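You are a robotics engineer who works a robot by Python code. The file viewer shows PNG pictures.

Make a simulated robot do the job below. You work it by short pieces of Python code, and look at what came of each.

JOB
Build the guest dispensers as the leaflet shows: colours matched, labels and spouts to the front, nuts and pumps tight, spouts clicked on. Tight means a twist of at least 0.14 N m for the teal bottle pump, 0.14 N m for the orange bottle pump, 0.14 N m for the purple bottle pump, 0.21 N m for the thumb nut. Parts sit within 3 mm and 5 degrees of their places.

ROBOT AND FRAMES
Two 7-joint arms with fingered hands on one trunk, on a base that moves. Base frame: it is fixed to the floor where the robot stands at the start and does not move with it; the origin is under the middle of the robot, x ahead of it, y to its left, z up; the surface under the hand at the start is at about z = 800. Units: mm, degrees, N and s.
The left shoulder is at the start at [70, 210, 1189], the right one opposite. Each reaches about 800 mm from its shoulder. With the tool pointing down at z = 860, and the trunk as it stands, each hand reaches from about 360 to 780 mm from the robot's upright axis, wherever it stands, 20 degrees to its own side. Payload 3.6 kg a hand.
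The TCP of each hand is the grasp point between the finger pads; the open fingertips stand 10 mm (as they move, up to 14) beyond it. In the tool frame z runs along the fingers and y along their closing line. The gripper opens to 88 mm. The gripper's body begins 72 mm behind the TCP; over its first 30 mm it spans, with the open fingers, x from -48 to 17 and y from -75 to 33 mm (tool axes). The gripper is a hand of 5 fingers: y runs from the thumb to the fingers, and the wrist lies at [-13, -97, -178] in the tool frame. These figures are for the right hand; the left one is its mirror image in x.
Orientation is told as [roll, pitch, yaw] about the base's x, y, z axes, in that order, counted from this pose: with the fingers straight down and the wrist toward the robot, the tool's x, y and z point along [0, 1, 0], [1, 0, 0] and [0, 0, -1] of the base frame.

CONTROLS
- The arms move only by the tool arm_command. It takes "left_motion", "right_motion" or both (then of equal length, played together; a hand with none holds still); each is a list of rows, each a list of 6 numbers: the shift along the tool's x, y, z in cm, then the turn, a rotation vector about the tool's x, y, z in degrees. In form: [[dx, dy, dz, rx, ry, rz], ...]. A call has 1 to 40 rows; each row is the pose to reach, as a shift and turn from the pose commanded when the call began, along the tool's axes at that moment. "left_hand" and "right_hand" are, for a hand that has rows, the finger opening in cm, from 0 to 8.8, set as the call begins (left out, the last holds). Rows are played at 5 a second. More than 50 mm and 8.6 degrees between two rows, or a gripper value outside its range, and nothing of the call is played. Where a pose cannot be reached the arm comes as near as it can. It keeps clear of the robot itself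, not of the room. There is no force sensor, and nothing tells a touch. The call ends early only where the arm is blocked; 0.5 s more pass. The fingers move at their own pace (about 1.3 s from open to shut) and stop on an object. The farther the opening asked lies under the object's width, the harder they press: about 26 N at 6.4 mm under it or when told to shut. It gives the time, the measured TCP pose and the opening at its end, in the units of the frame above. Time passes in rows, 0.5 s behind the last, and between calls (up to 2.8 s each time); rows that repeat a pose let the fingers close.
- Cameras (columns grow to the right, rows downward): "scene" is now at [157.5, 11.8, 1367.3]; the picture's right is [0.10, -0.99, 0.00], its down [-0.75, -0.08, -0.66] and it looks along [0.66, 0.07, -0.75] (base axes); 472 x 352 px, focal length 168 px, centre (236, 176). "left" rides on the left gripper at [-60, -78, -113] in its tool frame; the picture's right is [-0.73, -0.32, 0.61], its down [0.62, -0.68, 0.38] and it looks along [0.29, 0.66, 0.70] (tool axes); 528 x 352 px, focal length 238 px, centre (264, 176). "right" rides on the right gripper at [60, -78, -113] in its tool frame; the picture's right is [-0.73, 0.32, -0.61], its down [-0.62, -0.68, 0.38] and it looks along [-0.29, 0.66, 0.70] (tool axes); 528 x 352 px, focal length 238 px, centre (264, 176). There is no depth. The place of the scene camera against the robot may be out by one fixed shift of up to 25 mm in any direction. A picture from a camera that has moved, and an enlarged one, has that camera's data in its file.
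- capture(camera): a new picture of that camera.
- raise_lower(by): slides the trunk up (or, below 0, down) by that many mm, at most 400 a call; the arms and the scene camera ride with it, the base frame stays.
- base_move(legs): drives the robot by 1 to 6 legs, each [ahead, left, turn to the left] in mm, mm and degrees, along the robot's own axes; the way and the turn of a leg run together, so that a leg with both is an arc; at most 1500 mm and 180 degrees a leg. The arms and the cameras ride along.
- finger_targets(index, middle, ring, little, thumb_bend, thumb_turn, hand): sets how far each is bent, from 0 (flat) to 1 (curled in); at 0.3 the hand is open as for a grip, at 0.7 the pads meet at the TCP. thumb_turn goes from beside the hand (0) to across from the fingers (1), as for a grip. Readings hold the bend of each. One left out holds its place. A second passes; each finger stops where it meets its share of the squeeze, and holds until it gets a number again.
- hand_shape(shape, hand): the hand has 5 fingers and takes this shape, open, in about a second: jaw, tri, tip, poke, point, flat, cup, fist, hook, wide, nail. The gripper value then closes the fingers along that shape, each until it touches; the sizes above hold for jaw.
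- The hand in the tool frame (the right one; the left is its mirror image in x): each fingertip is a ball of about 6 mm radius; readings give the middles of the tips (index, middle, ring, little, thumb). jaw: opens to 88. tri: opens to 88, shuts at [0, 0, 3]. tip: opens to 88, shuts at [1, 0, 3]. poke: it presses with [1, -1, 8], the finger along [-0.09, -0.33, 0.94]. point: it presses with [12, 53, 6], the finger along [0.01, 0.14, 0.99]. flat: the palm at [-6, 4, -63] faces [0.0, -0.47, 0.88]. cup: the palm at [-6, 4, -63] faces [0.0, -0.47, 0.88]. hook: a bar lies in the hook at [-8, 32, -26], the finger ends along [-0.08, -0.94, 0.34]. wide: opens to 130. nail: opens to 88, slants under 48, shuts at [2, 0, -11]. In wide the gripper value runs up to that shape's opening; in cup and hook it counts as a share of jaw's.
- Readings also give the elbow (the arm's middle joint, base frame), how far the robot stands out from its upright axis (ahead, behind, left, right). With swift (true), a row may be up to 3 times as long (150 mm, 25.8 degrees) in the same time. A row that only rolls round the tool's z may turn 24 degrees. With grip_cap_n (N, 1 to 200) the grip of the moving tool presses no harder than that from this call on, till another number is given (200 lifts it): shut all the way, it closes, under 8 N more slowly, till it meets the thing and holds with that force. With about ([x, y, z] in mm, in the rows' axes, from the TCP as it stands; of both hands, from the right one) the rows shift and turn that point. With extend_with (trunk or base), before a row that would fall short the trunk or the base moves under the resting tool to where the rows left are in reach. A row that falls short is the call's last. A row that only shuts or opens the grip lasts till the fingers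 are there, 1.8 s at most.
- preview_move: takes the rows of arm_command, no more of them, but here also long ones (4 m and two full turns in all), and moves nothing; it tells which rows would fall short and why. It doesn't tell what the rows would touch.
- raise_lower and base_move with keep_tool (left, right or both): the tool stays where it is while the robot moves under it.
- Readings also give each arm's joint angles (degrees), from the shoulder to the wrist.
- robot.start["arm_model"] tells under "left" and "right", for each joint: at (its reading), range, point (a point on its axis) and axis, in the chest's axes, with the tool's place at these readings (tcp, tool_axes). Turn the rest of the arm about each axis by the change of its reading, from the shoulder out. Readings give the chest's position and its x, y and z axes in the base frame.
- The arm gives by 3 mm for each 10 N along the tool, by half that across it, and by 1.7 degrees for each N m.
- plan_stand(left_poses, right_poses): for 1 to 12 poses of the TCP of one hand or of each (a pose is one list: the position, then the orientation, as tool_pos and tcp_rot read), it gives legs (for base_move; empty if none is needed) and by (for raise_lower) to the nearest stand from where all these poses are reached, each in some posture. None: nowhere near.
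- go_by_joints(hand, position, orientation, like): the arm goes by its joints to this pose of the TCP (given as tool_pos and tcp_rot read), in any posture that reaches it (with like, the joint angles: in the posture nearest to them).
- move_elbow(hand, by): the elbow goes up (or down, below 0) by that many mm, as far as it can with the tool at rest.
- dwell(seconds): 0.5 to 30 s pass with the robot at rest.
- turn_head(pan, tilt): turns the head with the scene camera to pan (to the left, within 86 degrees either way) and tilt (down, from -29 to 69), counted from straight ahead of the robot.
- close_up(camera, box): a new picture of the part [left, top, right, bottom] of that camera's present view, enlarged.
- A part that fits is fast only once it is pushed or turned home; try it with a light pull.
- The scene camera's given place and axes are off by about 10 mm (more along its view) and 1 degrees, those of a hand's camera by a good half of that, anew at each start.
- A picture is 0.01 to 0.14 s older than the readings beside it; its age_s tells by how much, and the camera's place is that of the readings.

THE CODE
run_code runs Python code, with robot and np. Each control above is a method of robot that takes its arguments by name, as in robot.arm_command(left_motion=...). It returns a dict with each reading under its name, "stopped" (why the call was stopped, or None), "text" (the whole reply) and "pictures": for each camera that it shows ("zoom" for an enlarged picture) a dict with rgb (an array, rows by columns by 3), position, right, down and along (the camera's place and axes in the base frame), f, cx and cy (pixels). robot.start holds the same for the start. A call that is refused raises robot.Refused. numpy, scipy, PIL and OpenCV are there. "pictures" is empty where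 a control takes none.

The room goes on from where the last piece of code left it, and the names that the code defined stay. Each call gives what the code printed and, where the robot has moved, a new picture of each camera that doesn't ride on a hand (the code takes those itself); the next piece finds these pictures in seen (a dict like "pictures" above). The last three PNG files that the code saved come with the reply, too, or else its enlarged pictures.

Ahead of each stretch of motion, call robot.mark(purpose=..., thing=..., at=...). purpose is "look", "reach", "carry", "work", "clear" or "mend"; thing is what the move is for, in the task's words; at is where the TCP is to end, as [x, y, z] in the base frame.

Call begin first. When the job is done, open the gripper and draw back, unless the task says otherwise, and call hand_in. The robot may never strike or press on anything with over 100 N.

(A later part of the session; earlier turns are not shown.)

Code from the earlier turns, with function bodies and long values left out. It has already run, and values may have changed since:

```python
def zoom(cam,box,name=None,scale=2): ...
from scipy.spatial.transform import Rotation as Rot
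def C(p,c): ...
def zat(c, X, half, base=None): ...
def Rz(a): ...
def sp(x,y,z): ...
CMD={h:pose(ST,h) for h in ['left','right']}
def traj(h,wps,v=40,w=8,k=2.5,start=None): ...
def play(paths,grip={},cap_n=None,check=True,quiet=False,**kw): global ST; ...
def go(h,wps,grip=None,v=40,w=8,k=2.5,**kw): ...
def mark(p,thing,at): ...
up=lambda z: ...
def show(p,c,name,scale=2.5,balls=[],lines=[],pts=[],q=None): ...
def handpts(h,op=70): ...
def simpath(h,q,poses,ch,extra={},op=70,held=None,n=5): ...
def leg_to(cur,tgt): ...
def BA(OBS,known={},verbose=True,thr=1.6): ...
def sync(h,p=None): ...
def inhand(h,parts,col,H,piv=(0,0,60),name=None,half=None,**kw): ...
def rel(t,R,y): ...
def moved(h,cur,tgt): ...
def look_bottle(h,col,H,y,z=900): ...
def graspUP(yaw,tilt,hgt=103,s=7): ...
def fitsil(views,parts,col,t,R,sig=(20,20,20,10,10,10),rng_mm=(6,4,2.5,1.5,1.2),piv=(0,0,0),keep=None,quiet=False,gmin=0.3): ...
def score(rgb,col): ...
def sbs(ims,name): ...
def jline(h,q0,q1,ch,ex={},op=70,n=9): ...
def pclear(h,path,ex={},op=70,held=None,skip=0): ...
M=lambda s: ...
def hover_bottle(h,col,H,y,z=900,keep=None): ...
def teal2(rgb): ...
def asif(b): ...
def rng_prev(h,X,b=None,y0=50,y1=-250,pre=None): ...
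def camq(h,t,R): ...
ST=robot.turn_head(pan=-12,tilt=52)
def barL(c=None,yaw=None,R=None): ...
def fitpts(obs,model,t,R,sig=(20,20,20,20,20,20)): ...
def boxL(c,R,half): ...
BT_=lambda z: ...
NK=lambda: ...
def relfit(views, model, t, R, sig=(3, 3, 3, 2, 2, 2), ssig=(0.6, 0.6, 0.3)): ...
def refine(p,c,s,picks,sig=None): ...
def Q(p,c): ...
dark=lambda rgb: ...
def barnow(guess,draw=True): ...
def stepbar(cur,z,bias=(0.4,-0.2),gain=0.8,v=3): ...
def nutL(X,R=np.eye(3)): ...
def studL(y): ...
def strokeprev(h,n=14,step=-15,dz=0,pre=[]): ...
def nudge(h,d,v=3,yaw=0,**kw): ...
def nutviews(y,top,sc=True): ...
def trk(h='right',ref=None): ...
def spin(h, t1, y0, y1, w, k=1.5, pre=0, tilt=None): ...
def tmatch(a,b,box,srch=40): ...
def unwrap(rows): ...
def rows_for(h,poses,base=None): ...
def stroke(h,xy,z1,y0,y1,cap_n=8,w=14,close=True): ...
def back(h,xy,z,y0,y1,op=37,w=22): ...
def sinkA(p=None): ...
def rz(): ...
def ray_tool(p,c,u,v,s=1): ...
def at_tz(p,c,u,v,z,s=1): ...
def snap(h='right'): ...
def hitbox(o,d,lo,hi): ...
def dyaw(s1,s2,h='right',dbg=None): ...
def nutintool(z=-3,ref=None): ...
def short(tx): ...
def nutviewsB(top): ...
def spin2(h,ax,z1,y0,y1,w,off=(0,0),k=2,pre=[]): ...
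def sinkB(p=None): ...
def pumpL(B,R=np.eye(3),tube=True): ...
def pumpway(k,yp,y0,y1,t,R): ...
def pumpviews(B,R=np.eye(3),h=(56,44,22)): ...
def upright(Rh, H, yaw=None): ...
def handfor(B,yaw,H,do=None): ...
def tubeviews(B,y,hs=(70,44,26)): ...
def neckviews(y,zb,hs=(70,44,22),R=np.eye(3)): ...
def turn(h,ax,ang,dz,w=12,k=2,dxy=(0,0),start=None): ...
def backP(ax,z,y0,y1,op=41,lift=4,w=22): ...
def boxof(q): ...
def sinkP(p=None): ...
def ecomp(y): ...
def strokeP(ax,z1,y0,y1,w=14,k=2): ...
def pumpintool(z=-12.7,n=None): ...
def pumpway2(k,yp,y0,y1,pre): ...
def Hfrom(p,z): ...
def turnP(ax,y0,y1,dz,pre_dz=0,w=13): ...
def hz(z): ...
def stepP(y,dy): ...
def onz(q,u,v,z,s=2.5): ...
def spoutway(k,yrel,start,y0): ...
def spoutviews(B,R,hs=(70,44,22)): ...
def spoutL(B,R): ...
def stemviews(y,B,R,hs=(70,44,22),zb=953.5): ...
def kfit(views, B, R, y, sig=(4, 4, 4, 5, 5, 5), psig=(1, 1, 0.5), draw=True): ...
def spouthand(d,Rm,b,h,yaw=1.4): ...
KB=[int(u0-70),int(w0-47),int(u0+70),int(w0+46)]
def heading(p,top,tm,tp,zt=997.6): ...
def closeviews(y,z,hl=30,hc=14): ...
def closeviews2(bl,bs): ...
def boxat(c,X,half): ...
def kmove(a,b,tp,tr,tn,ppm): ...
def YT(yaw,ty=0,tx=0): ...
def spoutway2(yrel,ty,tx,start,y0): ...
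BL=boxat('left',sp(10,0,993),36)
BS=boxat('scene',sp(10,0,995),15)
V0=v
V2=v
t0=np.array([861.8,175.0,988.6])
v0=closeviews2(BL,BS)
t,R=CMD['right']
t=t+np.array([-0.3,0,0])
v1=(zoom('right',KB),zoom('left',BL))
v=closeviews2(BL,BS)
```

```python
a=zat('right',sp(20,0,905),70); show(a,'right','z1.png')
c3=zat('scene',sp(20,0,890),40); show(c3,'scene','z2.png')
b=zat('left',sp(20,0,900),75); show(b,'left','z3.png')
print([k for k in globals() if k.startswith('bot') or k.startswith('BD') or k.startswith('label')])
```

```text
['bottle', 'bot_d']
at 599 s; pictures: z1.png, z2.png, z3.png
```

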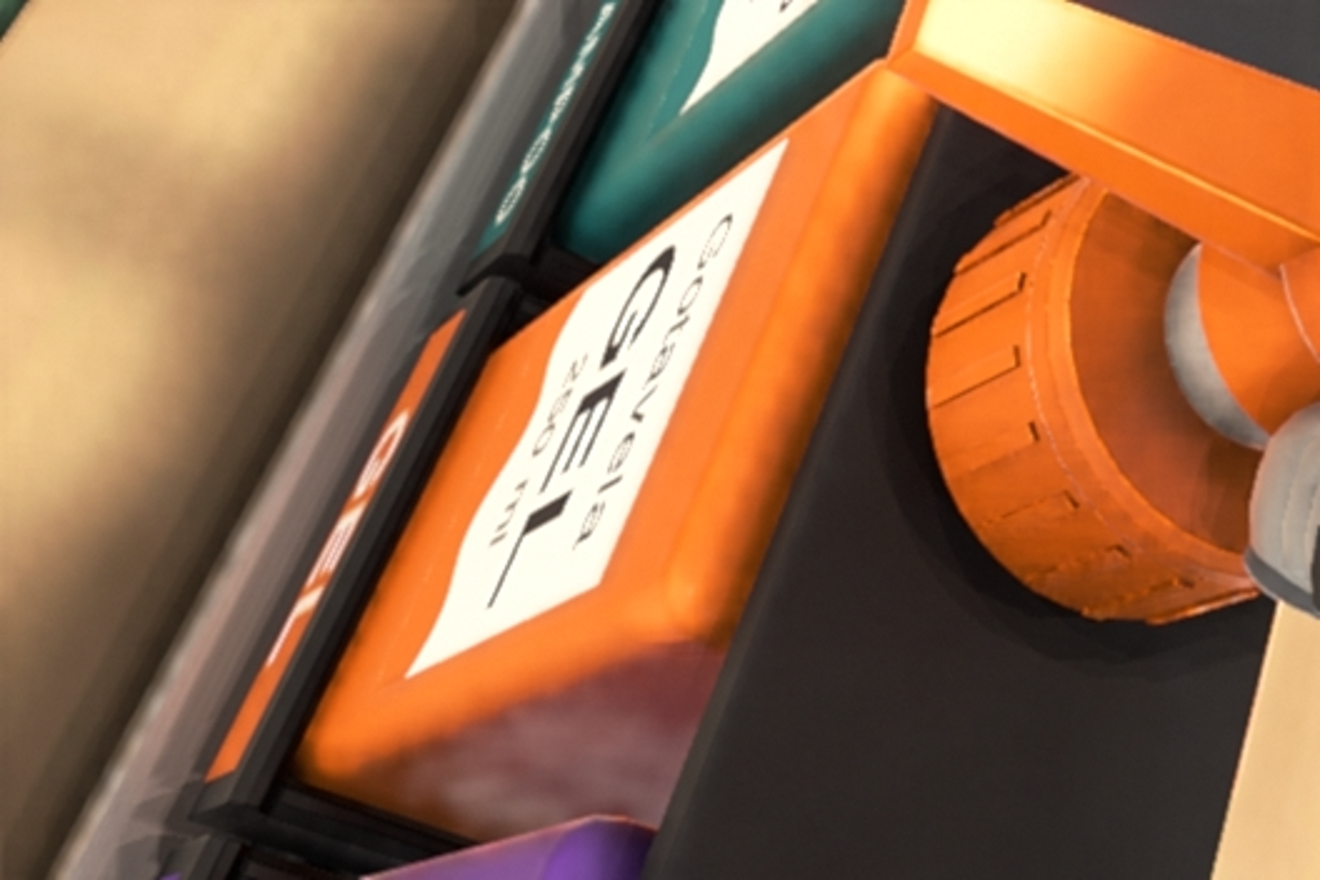

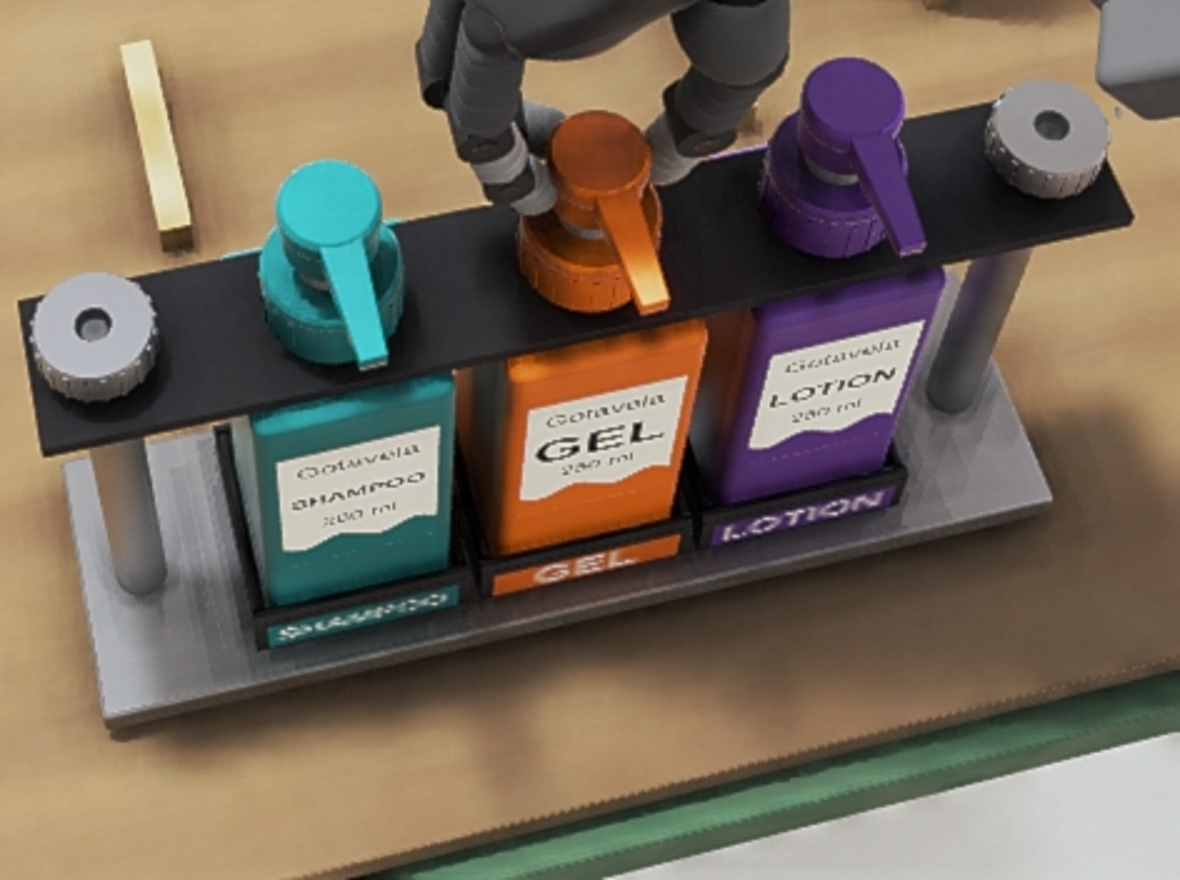

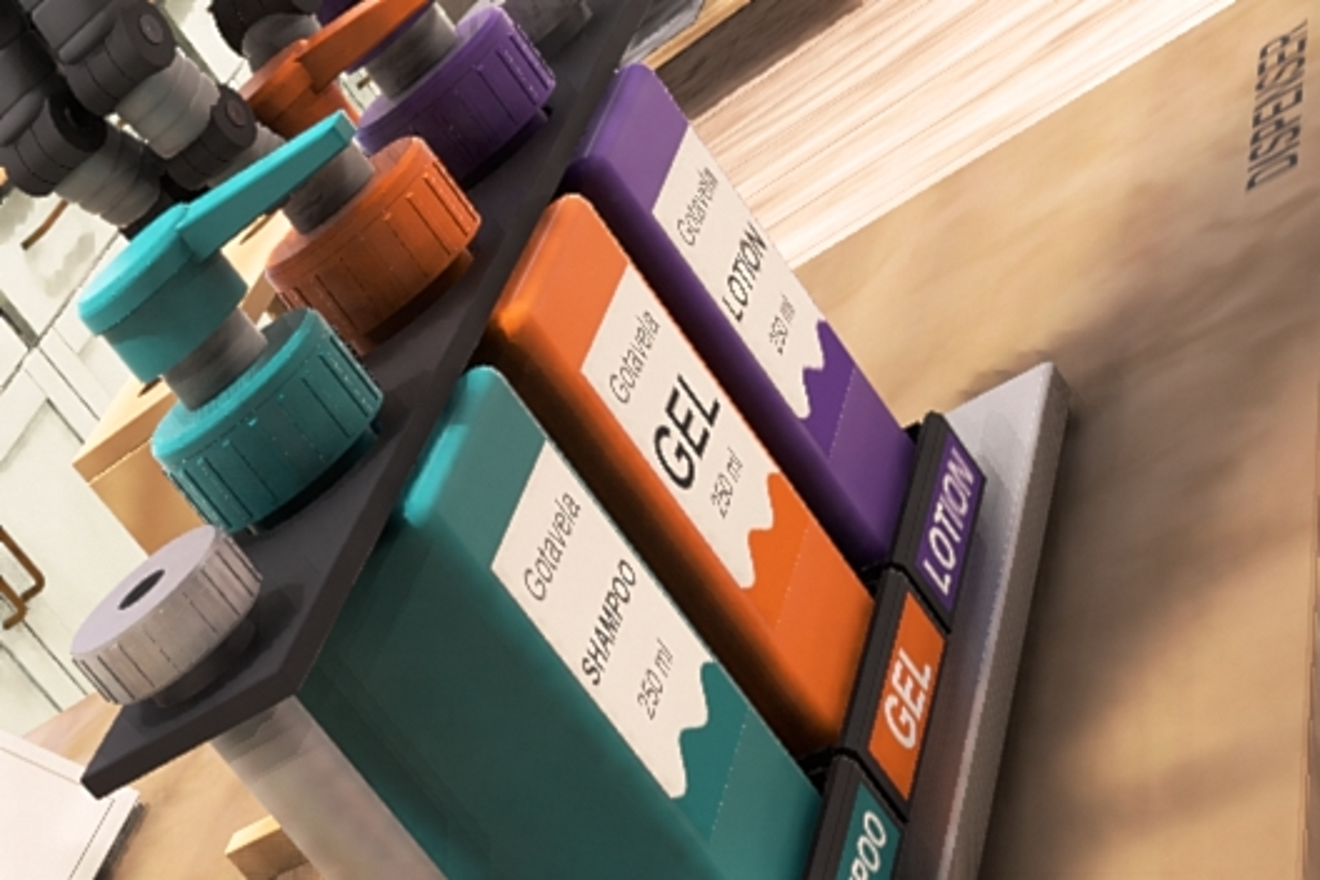

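```python
import inspect
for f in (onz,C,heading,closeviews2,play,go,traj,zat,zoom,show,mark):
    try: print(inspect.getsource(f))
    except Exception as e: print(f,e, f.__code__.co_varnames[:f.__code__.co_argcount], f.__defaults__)
print(CMD)
def ang(p,cam,a_,b_,z,s=2.5):
    A=onz(C(p,cam),a_[0]/s,a_[1]/s,z);B=onz(C(p,cam),b_[0]/s,b_[1]/s,z)
    d=np.array(B)-np.array(A)
    return np.round(A,1),np.round(B,1),np.degrees(np.arctan2(d[1],d[0]))
try:
    print(type(a),a.keys() if hasattr(a,'keys') else '')
    print(a['rgb'].shape,c3['rgb'].shape)
except Exception as e: print(e)
```

```text
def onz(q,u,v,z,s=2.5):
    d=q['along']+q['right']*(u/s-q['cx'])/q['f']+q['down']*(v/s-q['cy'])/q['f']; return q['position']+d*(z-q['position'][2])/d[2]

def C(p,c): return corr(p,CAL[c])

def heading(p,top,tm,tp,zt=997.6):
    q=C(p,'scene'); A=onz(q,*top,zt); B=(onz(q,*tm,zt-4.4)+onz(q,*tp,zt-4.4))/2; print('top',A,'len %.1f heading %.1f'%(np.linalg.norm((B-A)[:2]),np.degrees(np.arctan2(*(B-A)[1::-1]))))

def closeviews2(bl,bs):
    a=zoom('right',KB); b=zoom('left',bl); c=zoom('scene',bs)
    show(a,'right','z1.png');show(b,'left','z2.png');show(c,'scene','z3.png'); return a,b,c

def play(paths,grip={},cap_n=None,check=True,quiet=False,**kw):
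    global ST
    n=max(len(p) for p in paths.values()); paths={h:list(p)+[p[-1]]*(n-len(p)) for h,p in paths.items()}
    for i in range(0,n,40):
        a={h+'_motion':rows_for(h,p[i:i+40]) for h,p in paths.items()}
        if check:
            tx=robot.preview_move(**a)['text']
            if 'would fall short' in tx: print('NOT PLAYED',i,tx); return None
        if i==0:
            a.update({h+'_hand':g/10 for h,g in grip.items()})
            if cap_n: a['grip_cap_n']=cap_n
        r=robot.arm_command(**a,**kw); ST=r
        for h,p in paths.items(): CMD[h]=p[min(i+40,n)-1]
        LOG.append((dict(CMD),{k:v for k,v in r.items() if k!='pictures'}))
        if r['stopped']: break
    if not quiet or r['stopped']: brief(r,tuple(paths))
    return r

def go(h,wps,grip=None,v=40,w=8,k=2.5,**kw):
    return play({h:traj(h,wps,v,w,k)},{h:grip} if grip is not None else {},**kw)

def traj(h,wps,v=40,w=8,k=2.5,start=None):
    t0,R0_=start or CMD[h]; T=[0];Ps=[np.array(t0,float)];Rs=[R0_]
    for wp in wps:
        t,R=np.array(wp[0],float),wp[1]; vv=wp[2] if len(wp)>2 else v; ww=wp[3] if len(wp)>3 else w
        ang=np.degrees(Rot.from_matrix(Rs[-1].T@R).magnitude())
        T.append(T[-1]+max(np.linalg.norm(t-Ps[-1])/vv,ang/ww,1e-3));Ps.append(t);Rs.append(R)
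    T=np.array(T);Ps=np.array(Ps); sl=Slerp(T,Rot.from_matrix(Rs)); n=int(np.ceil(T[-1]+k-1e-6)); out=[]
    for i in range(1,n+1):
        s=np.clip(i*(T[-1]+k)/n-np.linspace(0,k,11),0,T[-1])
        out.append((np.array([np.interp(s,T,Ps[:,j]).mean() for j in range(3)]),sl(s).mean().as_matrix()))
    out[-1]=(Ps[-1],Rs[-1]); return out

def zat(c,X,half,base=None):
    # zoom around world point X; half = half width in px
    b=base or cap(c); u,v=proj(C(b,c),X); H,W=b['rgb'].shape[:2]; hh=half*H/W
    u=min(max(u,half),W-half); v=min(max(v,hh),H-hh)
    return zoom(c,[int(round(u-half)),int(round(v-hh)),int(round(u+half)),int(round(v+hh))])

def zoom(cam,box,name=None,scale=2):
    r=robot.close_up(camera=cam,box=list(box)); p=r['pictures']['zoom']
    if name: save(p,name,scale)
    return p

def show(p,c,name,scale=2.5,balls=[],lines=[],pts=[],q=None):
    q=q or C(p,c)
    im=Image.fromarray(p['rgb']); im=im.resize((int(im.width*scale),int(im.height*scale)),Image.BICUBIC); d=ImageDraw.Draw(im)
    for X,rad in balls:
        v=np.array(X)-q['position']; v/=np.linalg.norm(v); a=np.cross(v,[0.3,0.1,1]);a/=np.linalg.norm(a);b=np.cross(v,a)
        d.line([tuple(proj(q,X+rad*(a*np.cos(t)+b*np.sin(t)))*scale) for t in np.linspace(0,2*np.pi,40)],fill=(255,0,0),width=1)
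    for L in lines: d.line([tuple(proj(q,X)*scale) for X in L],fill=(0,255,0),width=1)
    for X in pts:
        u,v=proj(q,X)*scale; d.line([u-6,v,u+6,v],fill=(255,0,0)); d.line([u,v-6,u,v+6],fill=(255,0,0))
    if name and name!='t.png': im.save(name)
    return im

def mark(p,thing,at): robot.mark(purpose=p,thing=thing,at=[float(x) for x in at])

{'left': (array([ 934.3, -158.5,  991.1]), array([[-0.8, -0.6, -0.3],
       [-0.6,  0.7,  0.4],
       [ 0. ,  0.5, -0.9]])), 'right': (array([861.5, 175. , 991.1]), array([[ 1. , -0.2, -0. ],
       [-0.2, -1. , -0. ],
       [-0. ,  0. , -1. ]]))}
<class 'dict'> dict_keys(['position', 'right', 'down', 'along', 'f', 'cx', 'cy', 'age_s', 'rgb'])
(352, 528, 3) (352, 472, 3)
at 599 s; pictures: none, as the robot has not moved
```

```python
def ang(p,cam,a_,b_,z):
    A=onz(C(p,cam),*a_,z);B=onz(C(p,cam),*b_,z)
    d=np.array(B)-np.array(A)
    return np.round(A,1),np.round(B,1),round(float(np.degrees(np.arctan2(d[1],d[0]))),1)
print('right orange',ang(a,'right',(788,139),(601,584),915))
print('right bar',ang(a,'right',(940,105),(657,830),945))
print('scene teal',ang(c3,'scene',(277,462),(439,427),915))
print('scene orange',ang(c3,'scene',(528,410),(686,376),915))
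print('scene purple',ang(c3,'scene',(773,355),(924,321),915))
print('scene bar',ang(c3,'scene',(42,449),(1133,217),945))
show(a,'right','z1.png');show(b,'left','z2.png');show(c3,'scene','z3.png')
```

```text
right orange (array([888.9, 148.5, 915. ]), array([887.6, 191.1, 915. ]), 91.6)
right bar (array([886. , 154.5, 945. ]), array([884.9, 212.5, 945. ]), 91.0)
scene teal (array([886.2,  93.3, 915. ]), array([885.4, 134. , 915. ]), 91.1)
scene orange (array([885.6, 156.5, 915. ]), array([884.8, 197.4, 915. ]), 91.0)
scene purple (array([883.8, 220.4, 915. ]), array([882.7, 260.7, 915. ]), 91.6)
scene bar (array([885.6,  39.3, 945. ]), array([880.5, 310.6, 945. ]), 91.1)
at 599 s; pictures: z1.png, z2.png, z3.png
```

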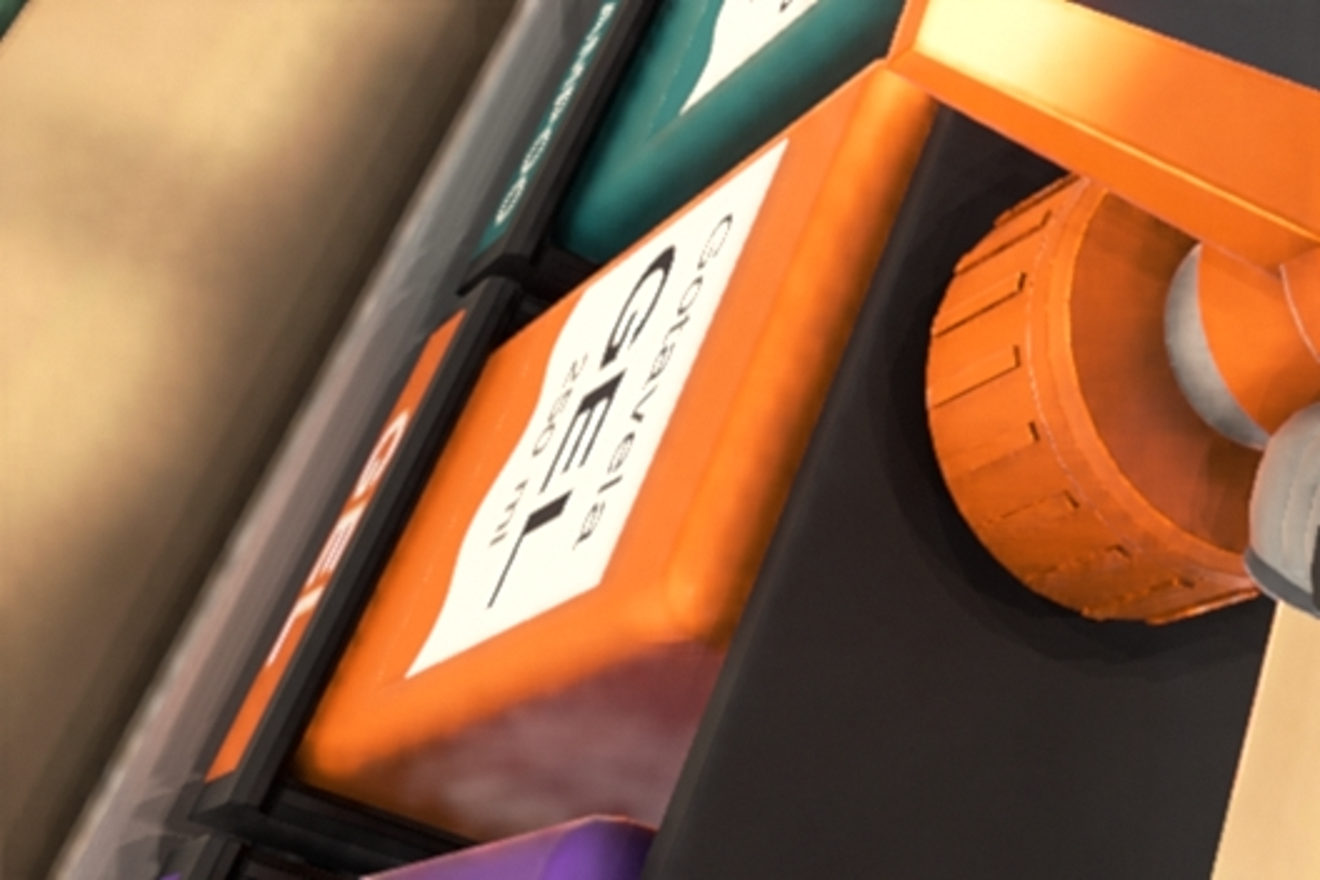

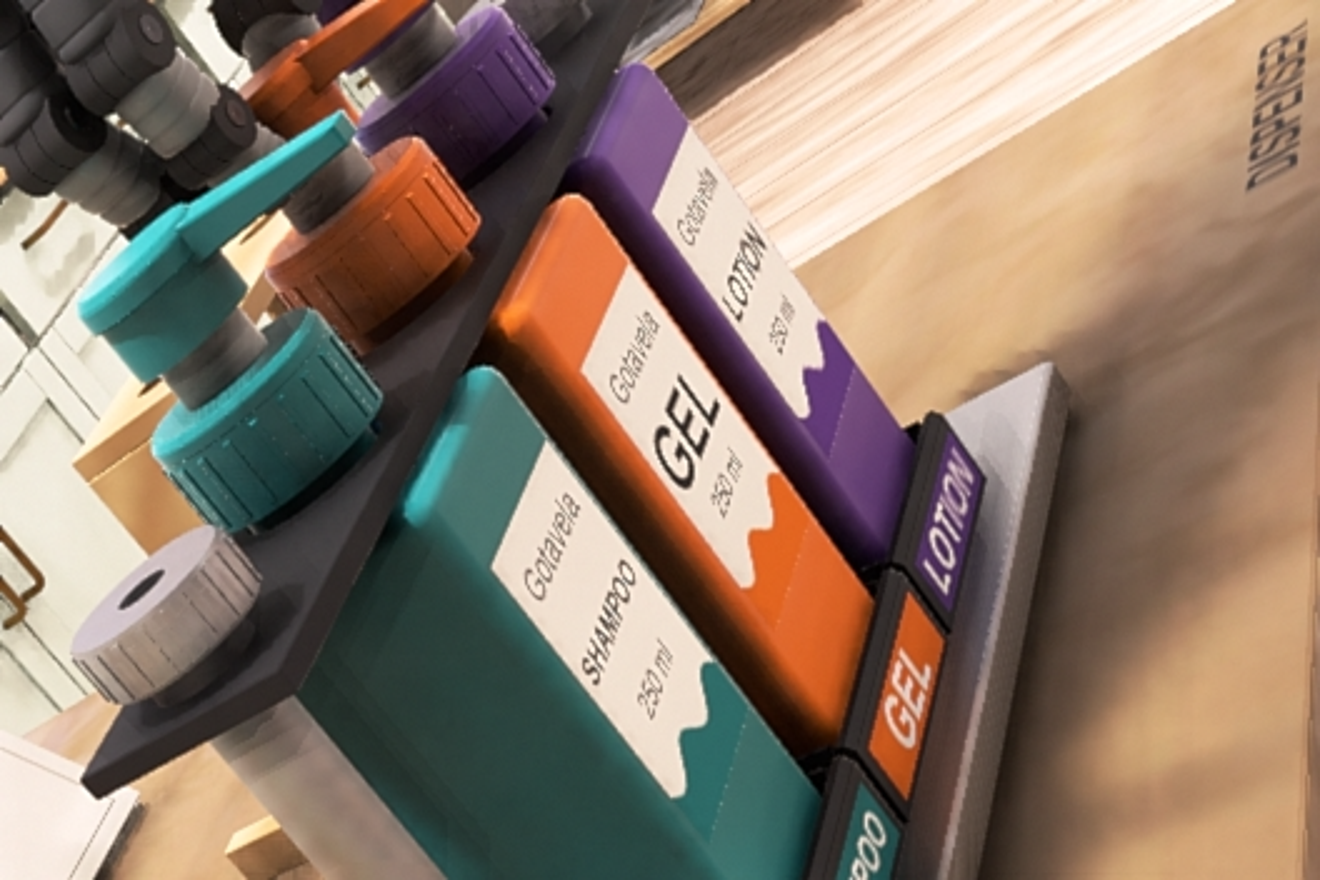

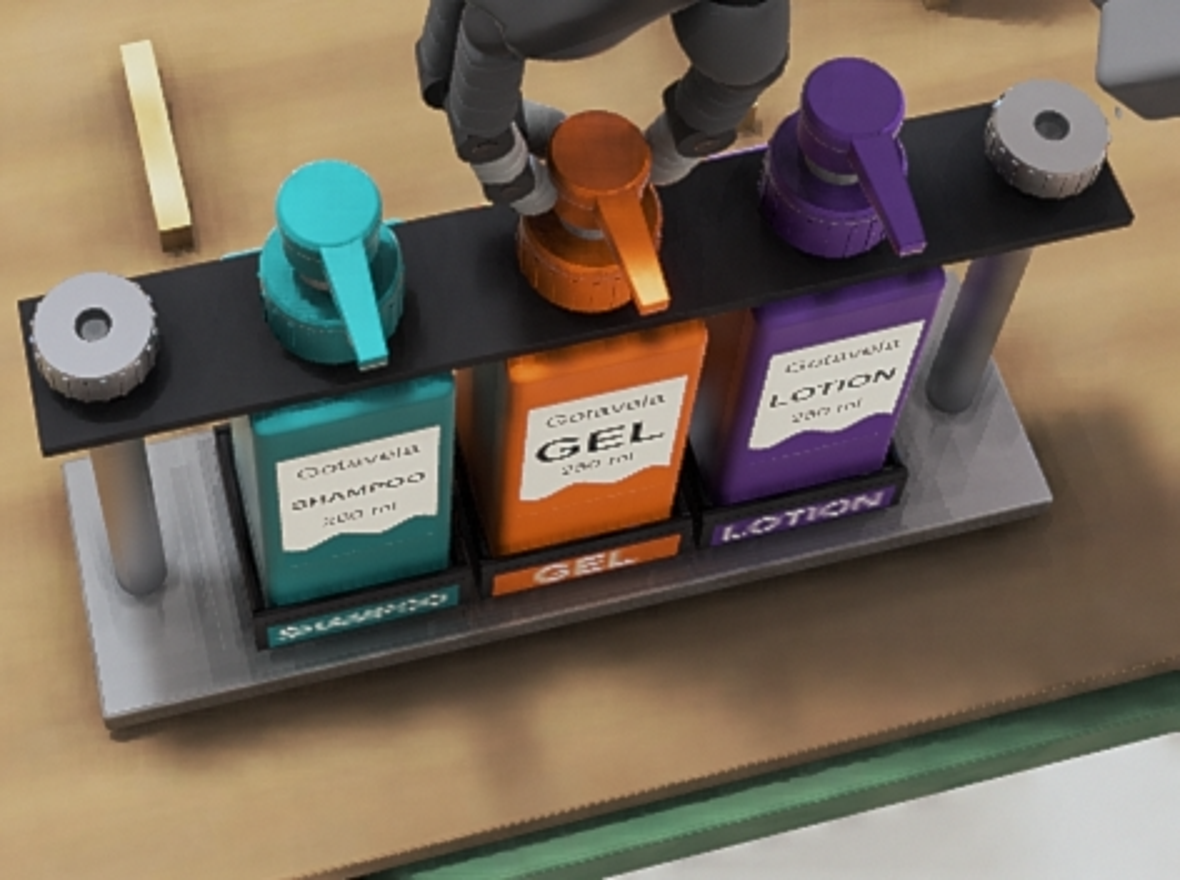

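```python
t,R=CMD['right']
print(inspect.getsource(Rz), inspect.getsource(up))
t2=t.copy(); t2[2]=988.4
R2=Rot.from_euler('z',-4,degrees=True).as_matrix()@R
mark('work','orange spout',t2)
r=go('right',[(t2,R2)],v=2,w=2,k=1.5)
pz=zat('scene',np.array([880,175,990.]),22)
show(pz,'scene','z3.png')
```

```text
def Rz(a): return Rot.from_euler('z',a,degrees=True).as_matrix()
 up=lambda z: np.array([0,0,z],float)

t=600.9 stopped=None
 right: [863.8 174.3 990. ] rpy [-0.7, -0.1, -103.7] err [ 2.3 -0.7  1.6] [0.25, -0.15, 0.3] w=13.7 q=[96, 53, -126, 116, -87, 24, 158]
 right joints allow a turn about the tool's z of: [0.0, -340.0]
at 601 s; pictures: scene, z3.png
```

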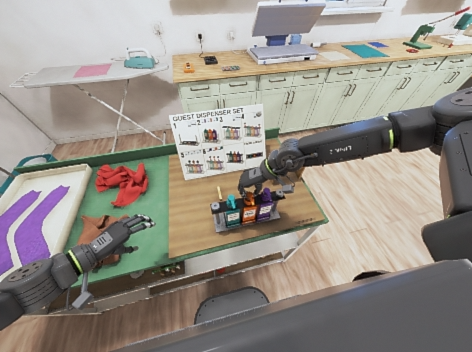

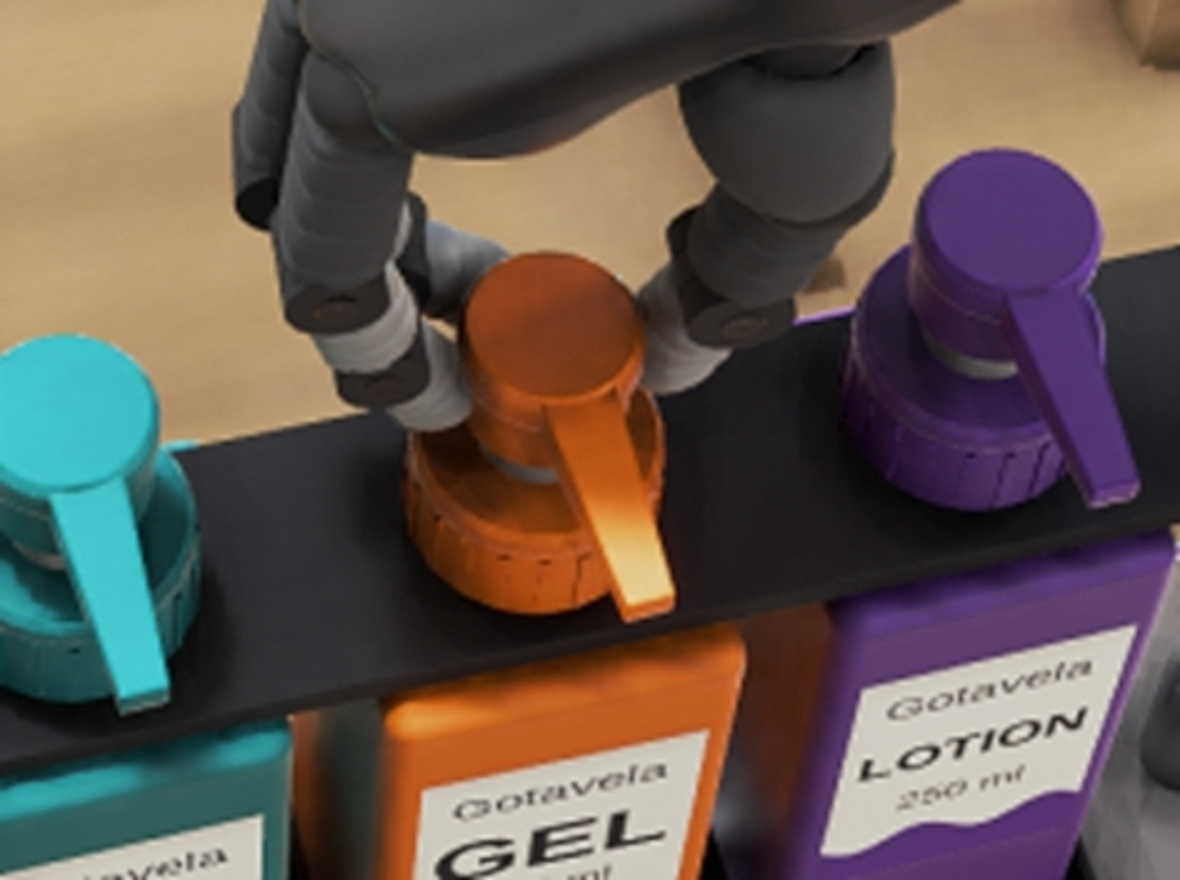

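```python
heading(pz,(555,326),(626,607),(674,595),zt=997.9)
heading(pz,(1008,221),(1091,492),(1139,481),zt=997.9)
heading(pz,(68,411),(118,700),(168,689),zt=997.9)
print(ang(pz,'scene',(422,793),(708,731),915))
print(ang(pz,'scene',(862,689),(1136,626),915))
print(ang(pz,'scene',(0,770),(1180,515),945))
```

```text
top [866.9 174.5 997.9] len 37.7 heading 3.2
top [863.8 235.2 997.9] len 37.5 heading 2.9
top [866.2 112.3 997.9] len 37.7 heading 2.4
(array([886.6, 156.1, 915. ]), array([885.8, 197. , 915. ]), 91.1)
(array([884.1, 219.7, 915. ]), array([882.8, 260.4, 915. ]), 91.9)
(array([886. ,  98.4, 945. ]), array([882.3, 261.4, 945. ]), 91.3)
at 601 s; pictures: none, as the robot has not moved
```

```python
t,R=CMD['right']
end=np.array([900,330,1090.])
wps=[(t+up(55),R,20),(end,Rz(15)@R,40)]
path=traj('right',wps)
print(len(path))
tx=robot.preview_move(right_motion=rows_for('right',path))['text']; print(tx[:600])
if 'would fall short' not in tx:
    mark('clear','orange spout',end)
    r=play({'right':[(t,R)]*3+path},{'right':42})
    pz=zat('scene',np.array([875,175,930.]),44)
    show(pz,'scene','z3.png')
```

```text
10
every row is in reach
right fingertips at the last pose, as now bent (base frame): [[908.0, 315.0, 1088.0], [893.0, 321.0, 1089.0], [881.0, 332.0, 1147.0], [871.0, 332.0, 1151.0], [902.0, 344.0, 1088.0]]
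t=605.2 stopped=None
 right: [ 902.   327.7 1092.1] rpy [-0.7, -0.3, -89.2] err [ 2.  -2.3  2.1] [0.08, -0.08, -0.2] w=42.1 q=[105, 83, -114, 116, -58, 62, 111]
 right joints allow a turn about the tool's z of: [40.0, -60.0]
at 605 s; pictures: scene, z3.png
```

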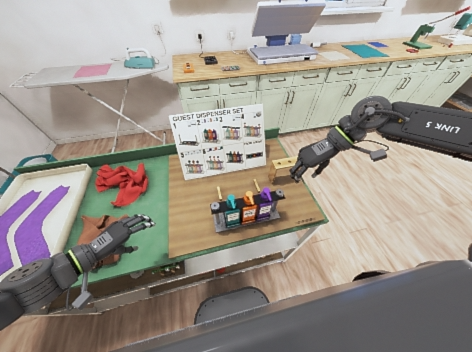

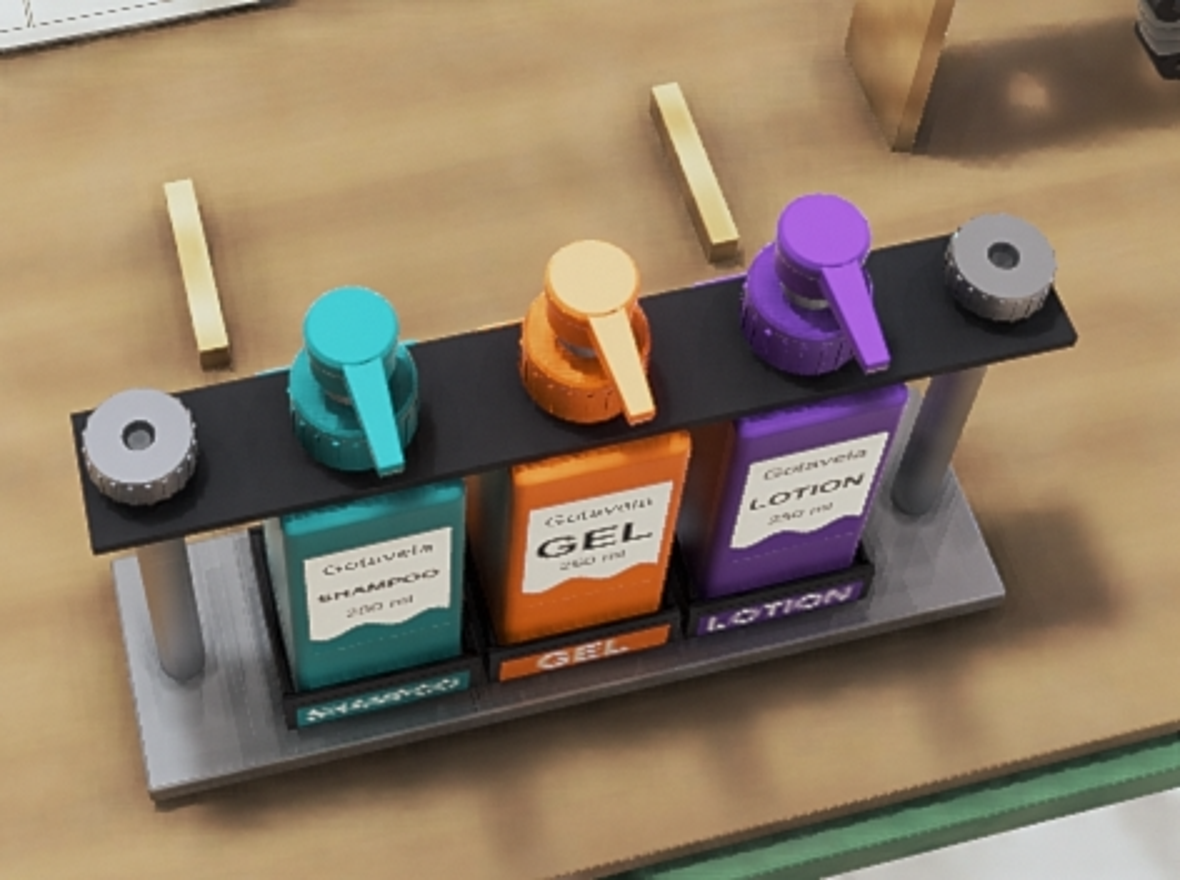

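```python
p1=zoom('scene',[168,100,272,184]); show(p1,'scene','z1.png')
pz=zat('scene',np.array([878,175,990.]),24); show(pz,'scene','z3.png')
pl=zat('left',np.array([866,160,950.]),75); show(pl,'left','z2.png')
```

```text
at 605 s; pictures: z1.png, z3.png, z2.png
```

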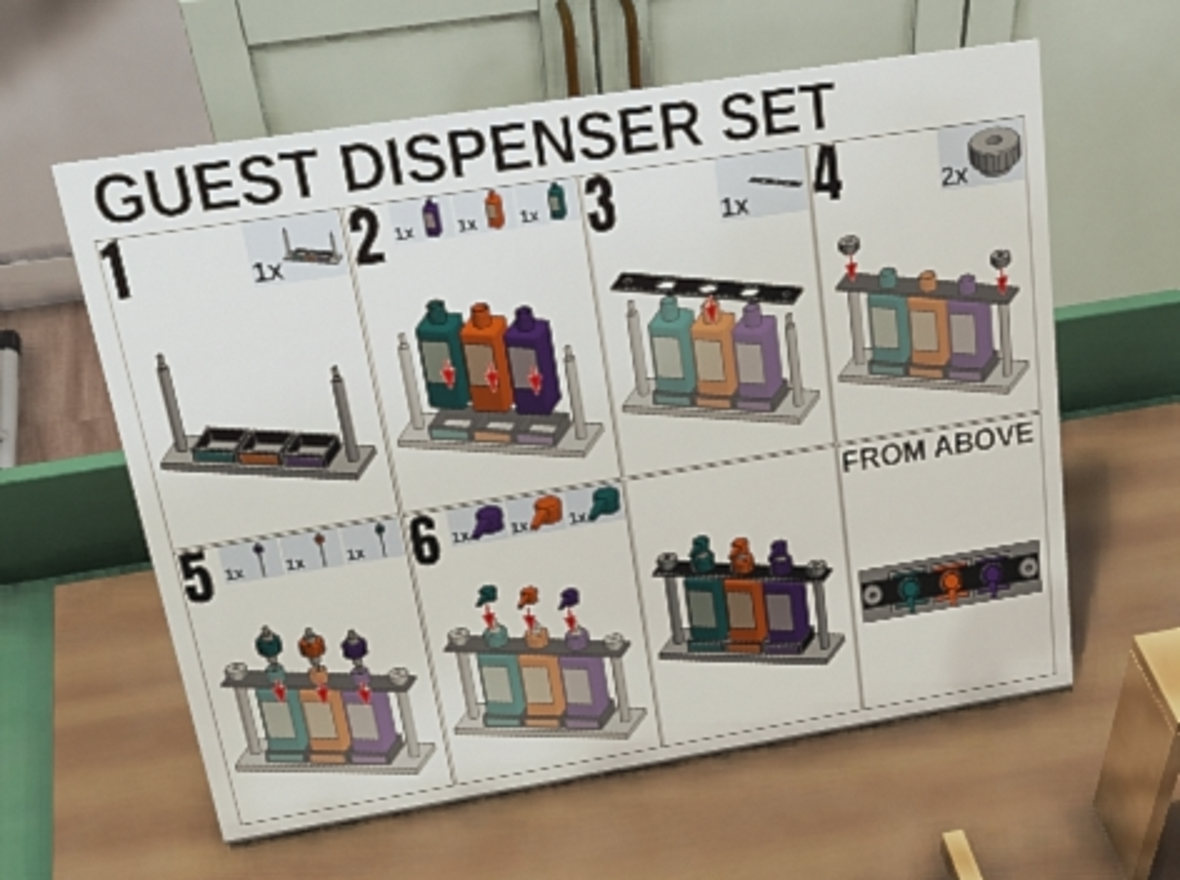

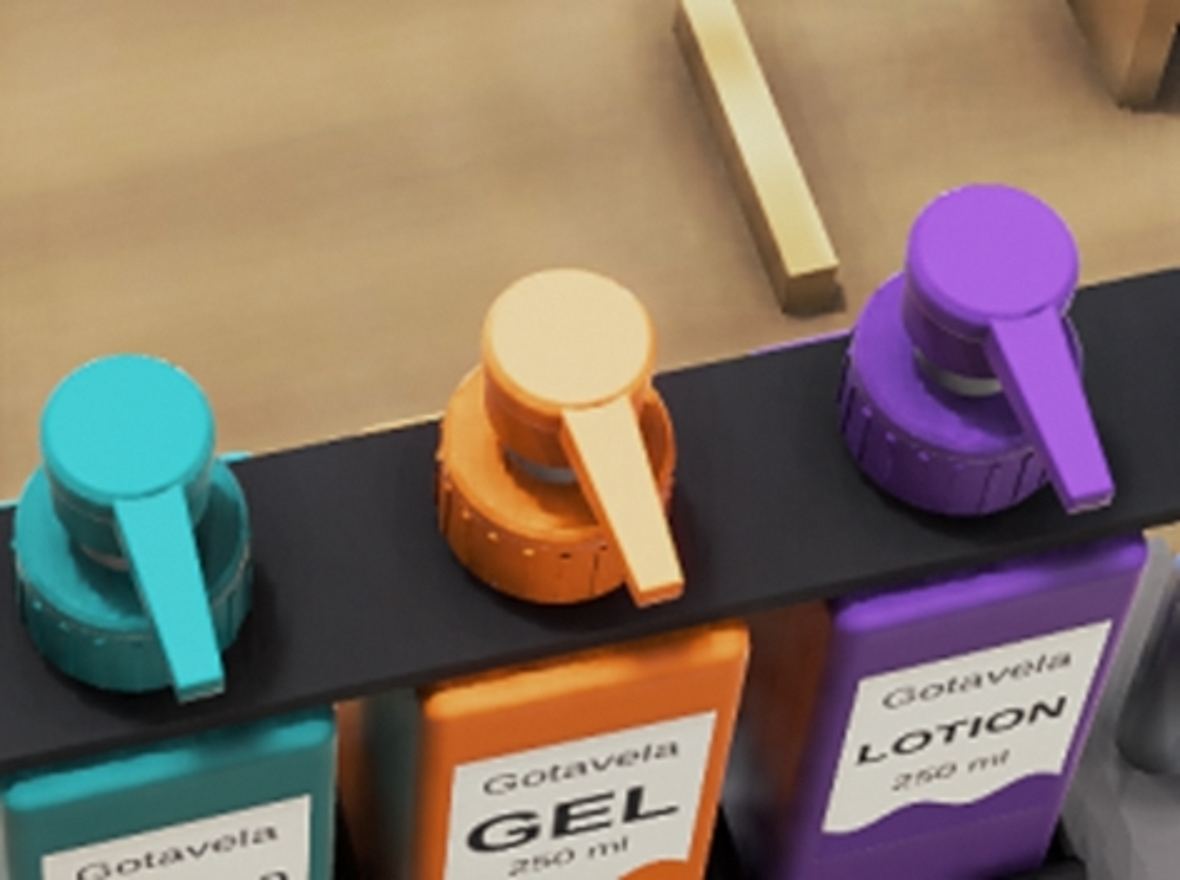

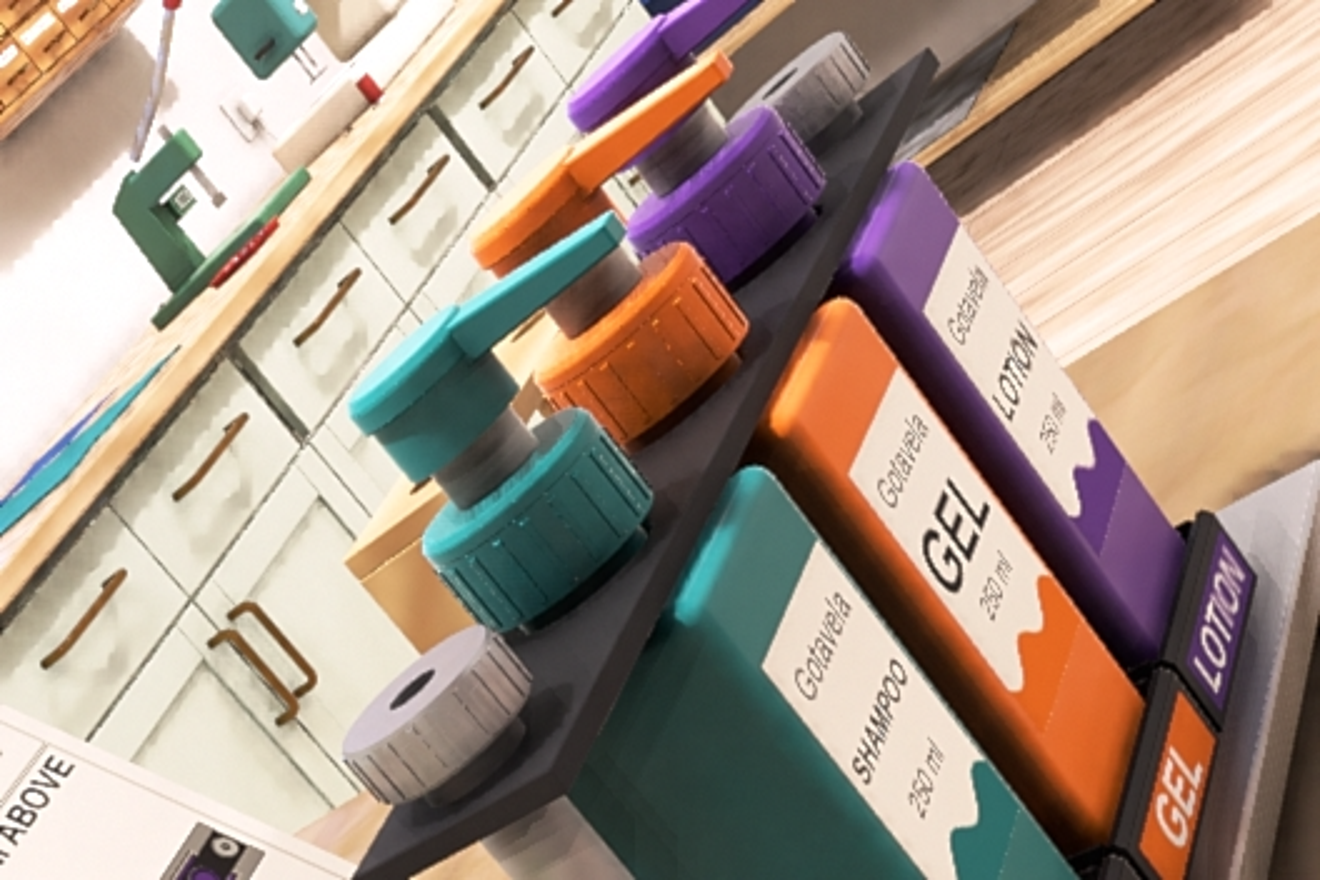

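```python
heading(pz,(129,425),(176,688),(223,679),zt=997.9)
heading(pz,(569,337),(638,594),(682,583),zt=997.9)
heading(pz,(992,251),(1069,500),(1113,488),zt=997.9)
print('bar',ang(pz,'scene',(0,760),(1180,511),945))
print('orange label',ang(pz,'scene',(455,769),(718,711),915))
print('purple label',ang(pz,'scene',(859,681),(1111,620),915))
```

```text
top [866.1 112.1 997.9] len 37.6 heading 2.9
top [865.1 173.8 997.9] len 37.9 heading 4.0
top [863.8 235.1 997.9] len 37.5 heading 3.2
bar (array([884.8,  88.7, 945. ]), array([881.7, 266.3, 945. ]), 91.0)
orange label (array([885.5, 156.2, 915. ]), array([884.6, 197.3, 915. ]), 91.3)
purple label (array([884.2, 219.6, 915. ]), array([882.4, 260.6, 915. ]), 92.5)
at 605 s; pictures: none, as the robot has not moved
```

Request:
hand_in()

```text
Handed in.
```

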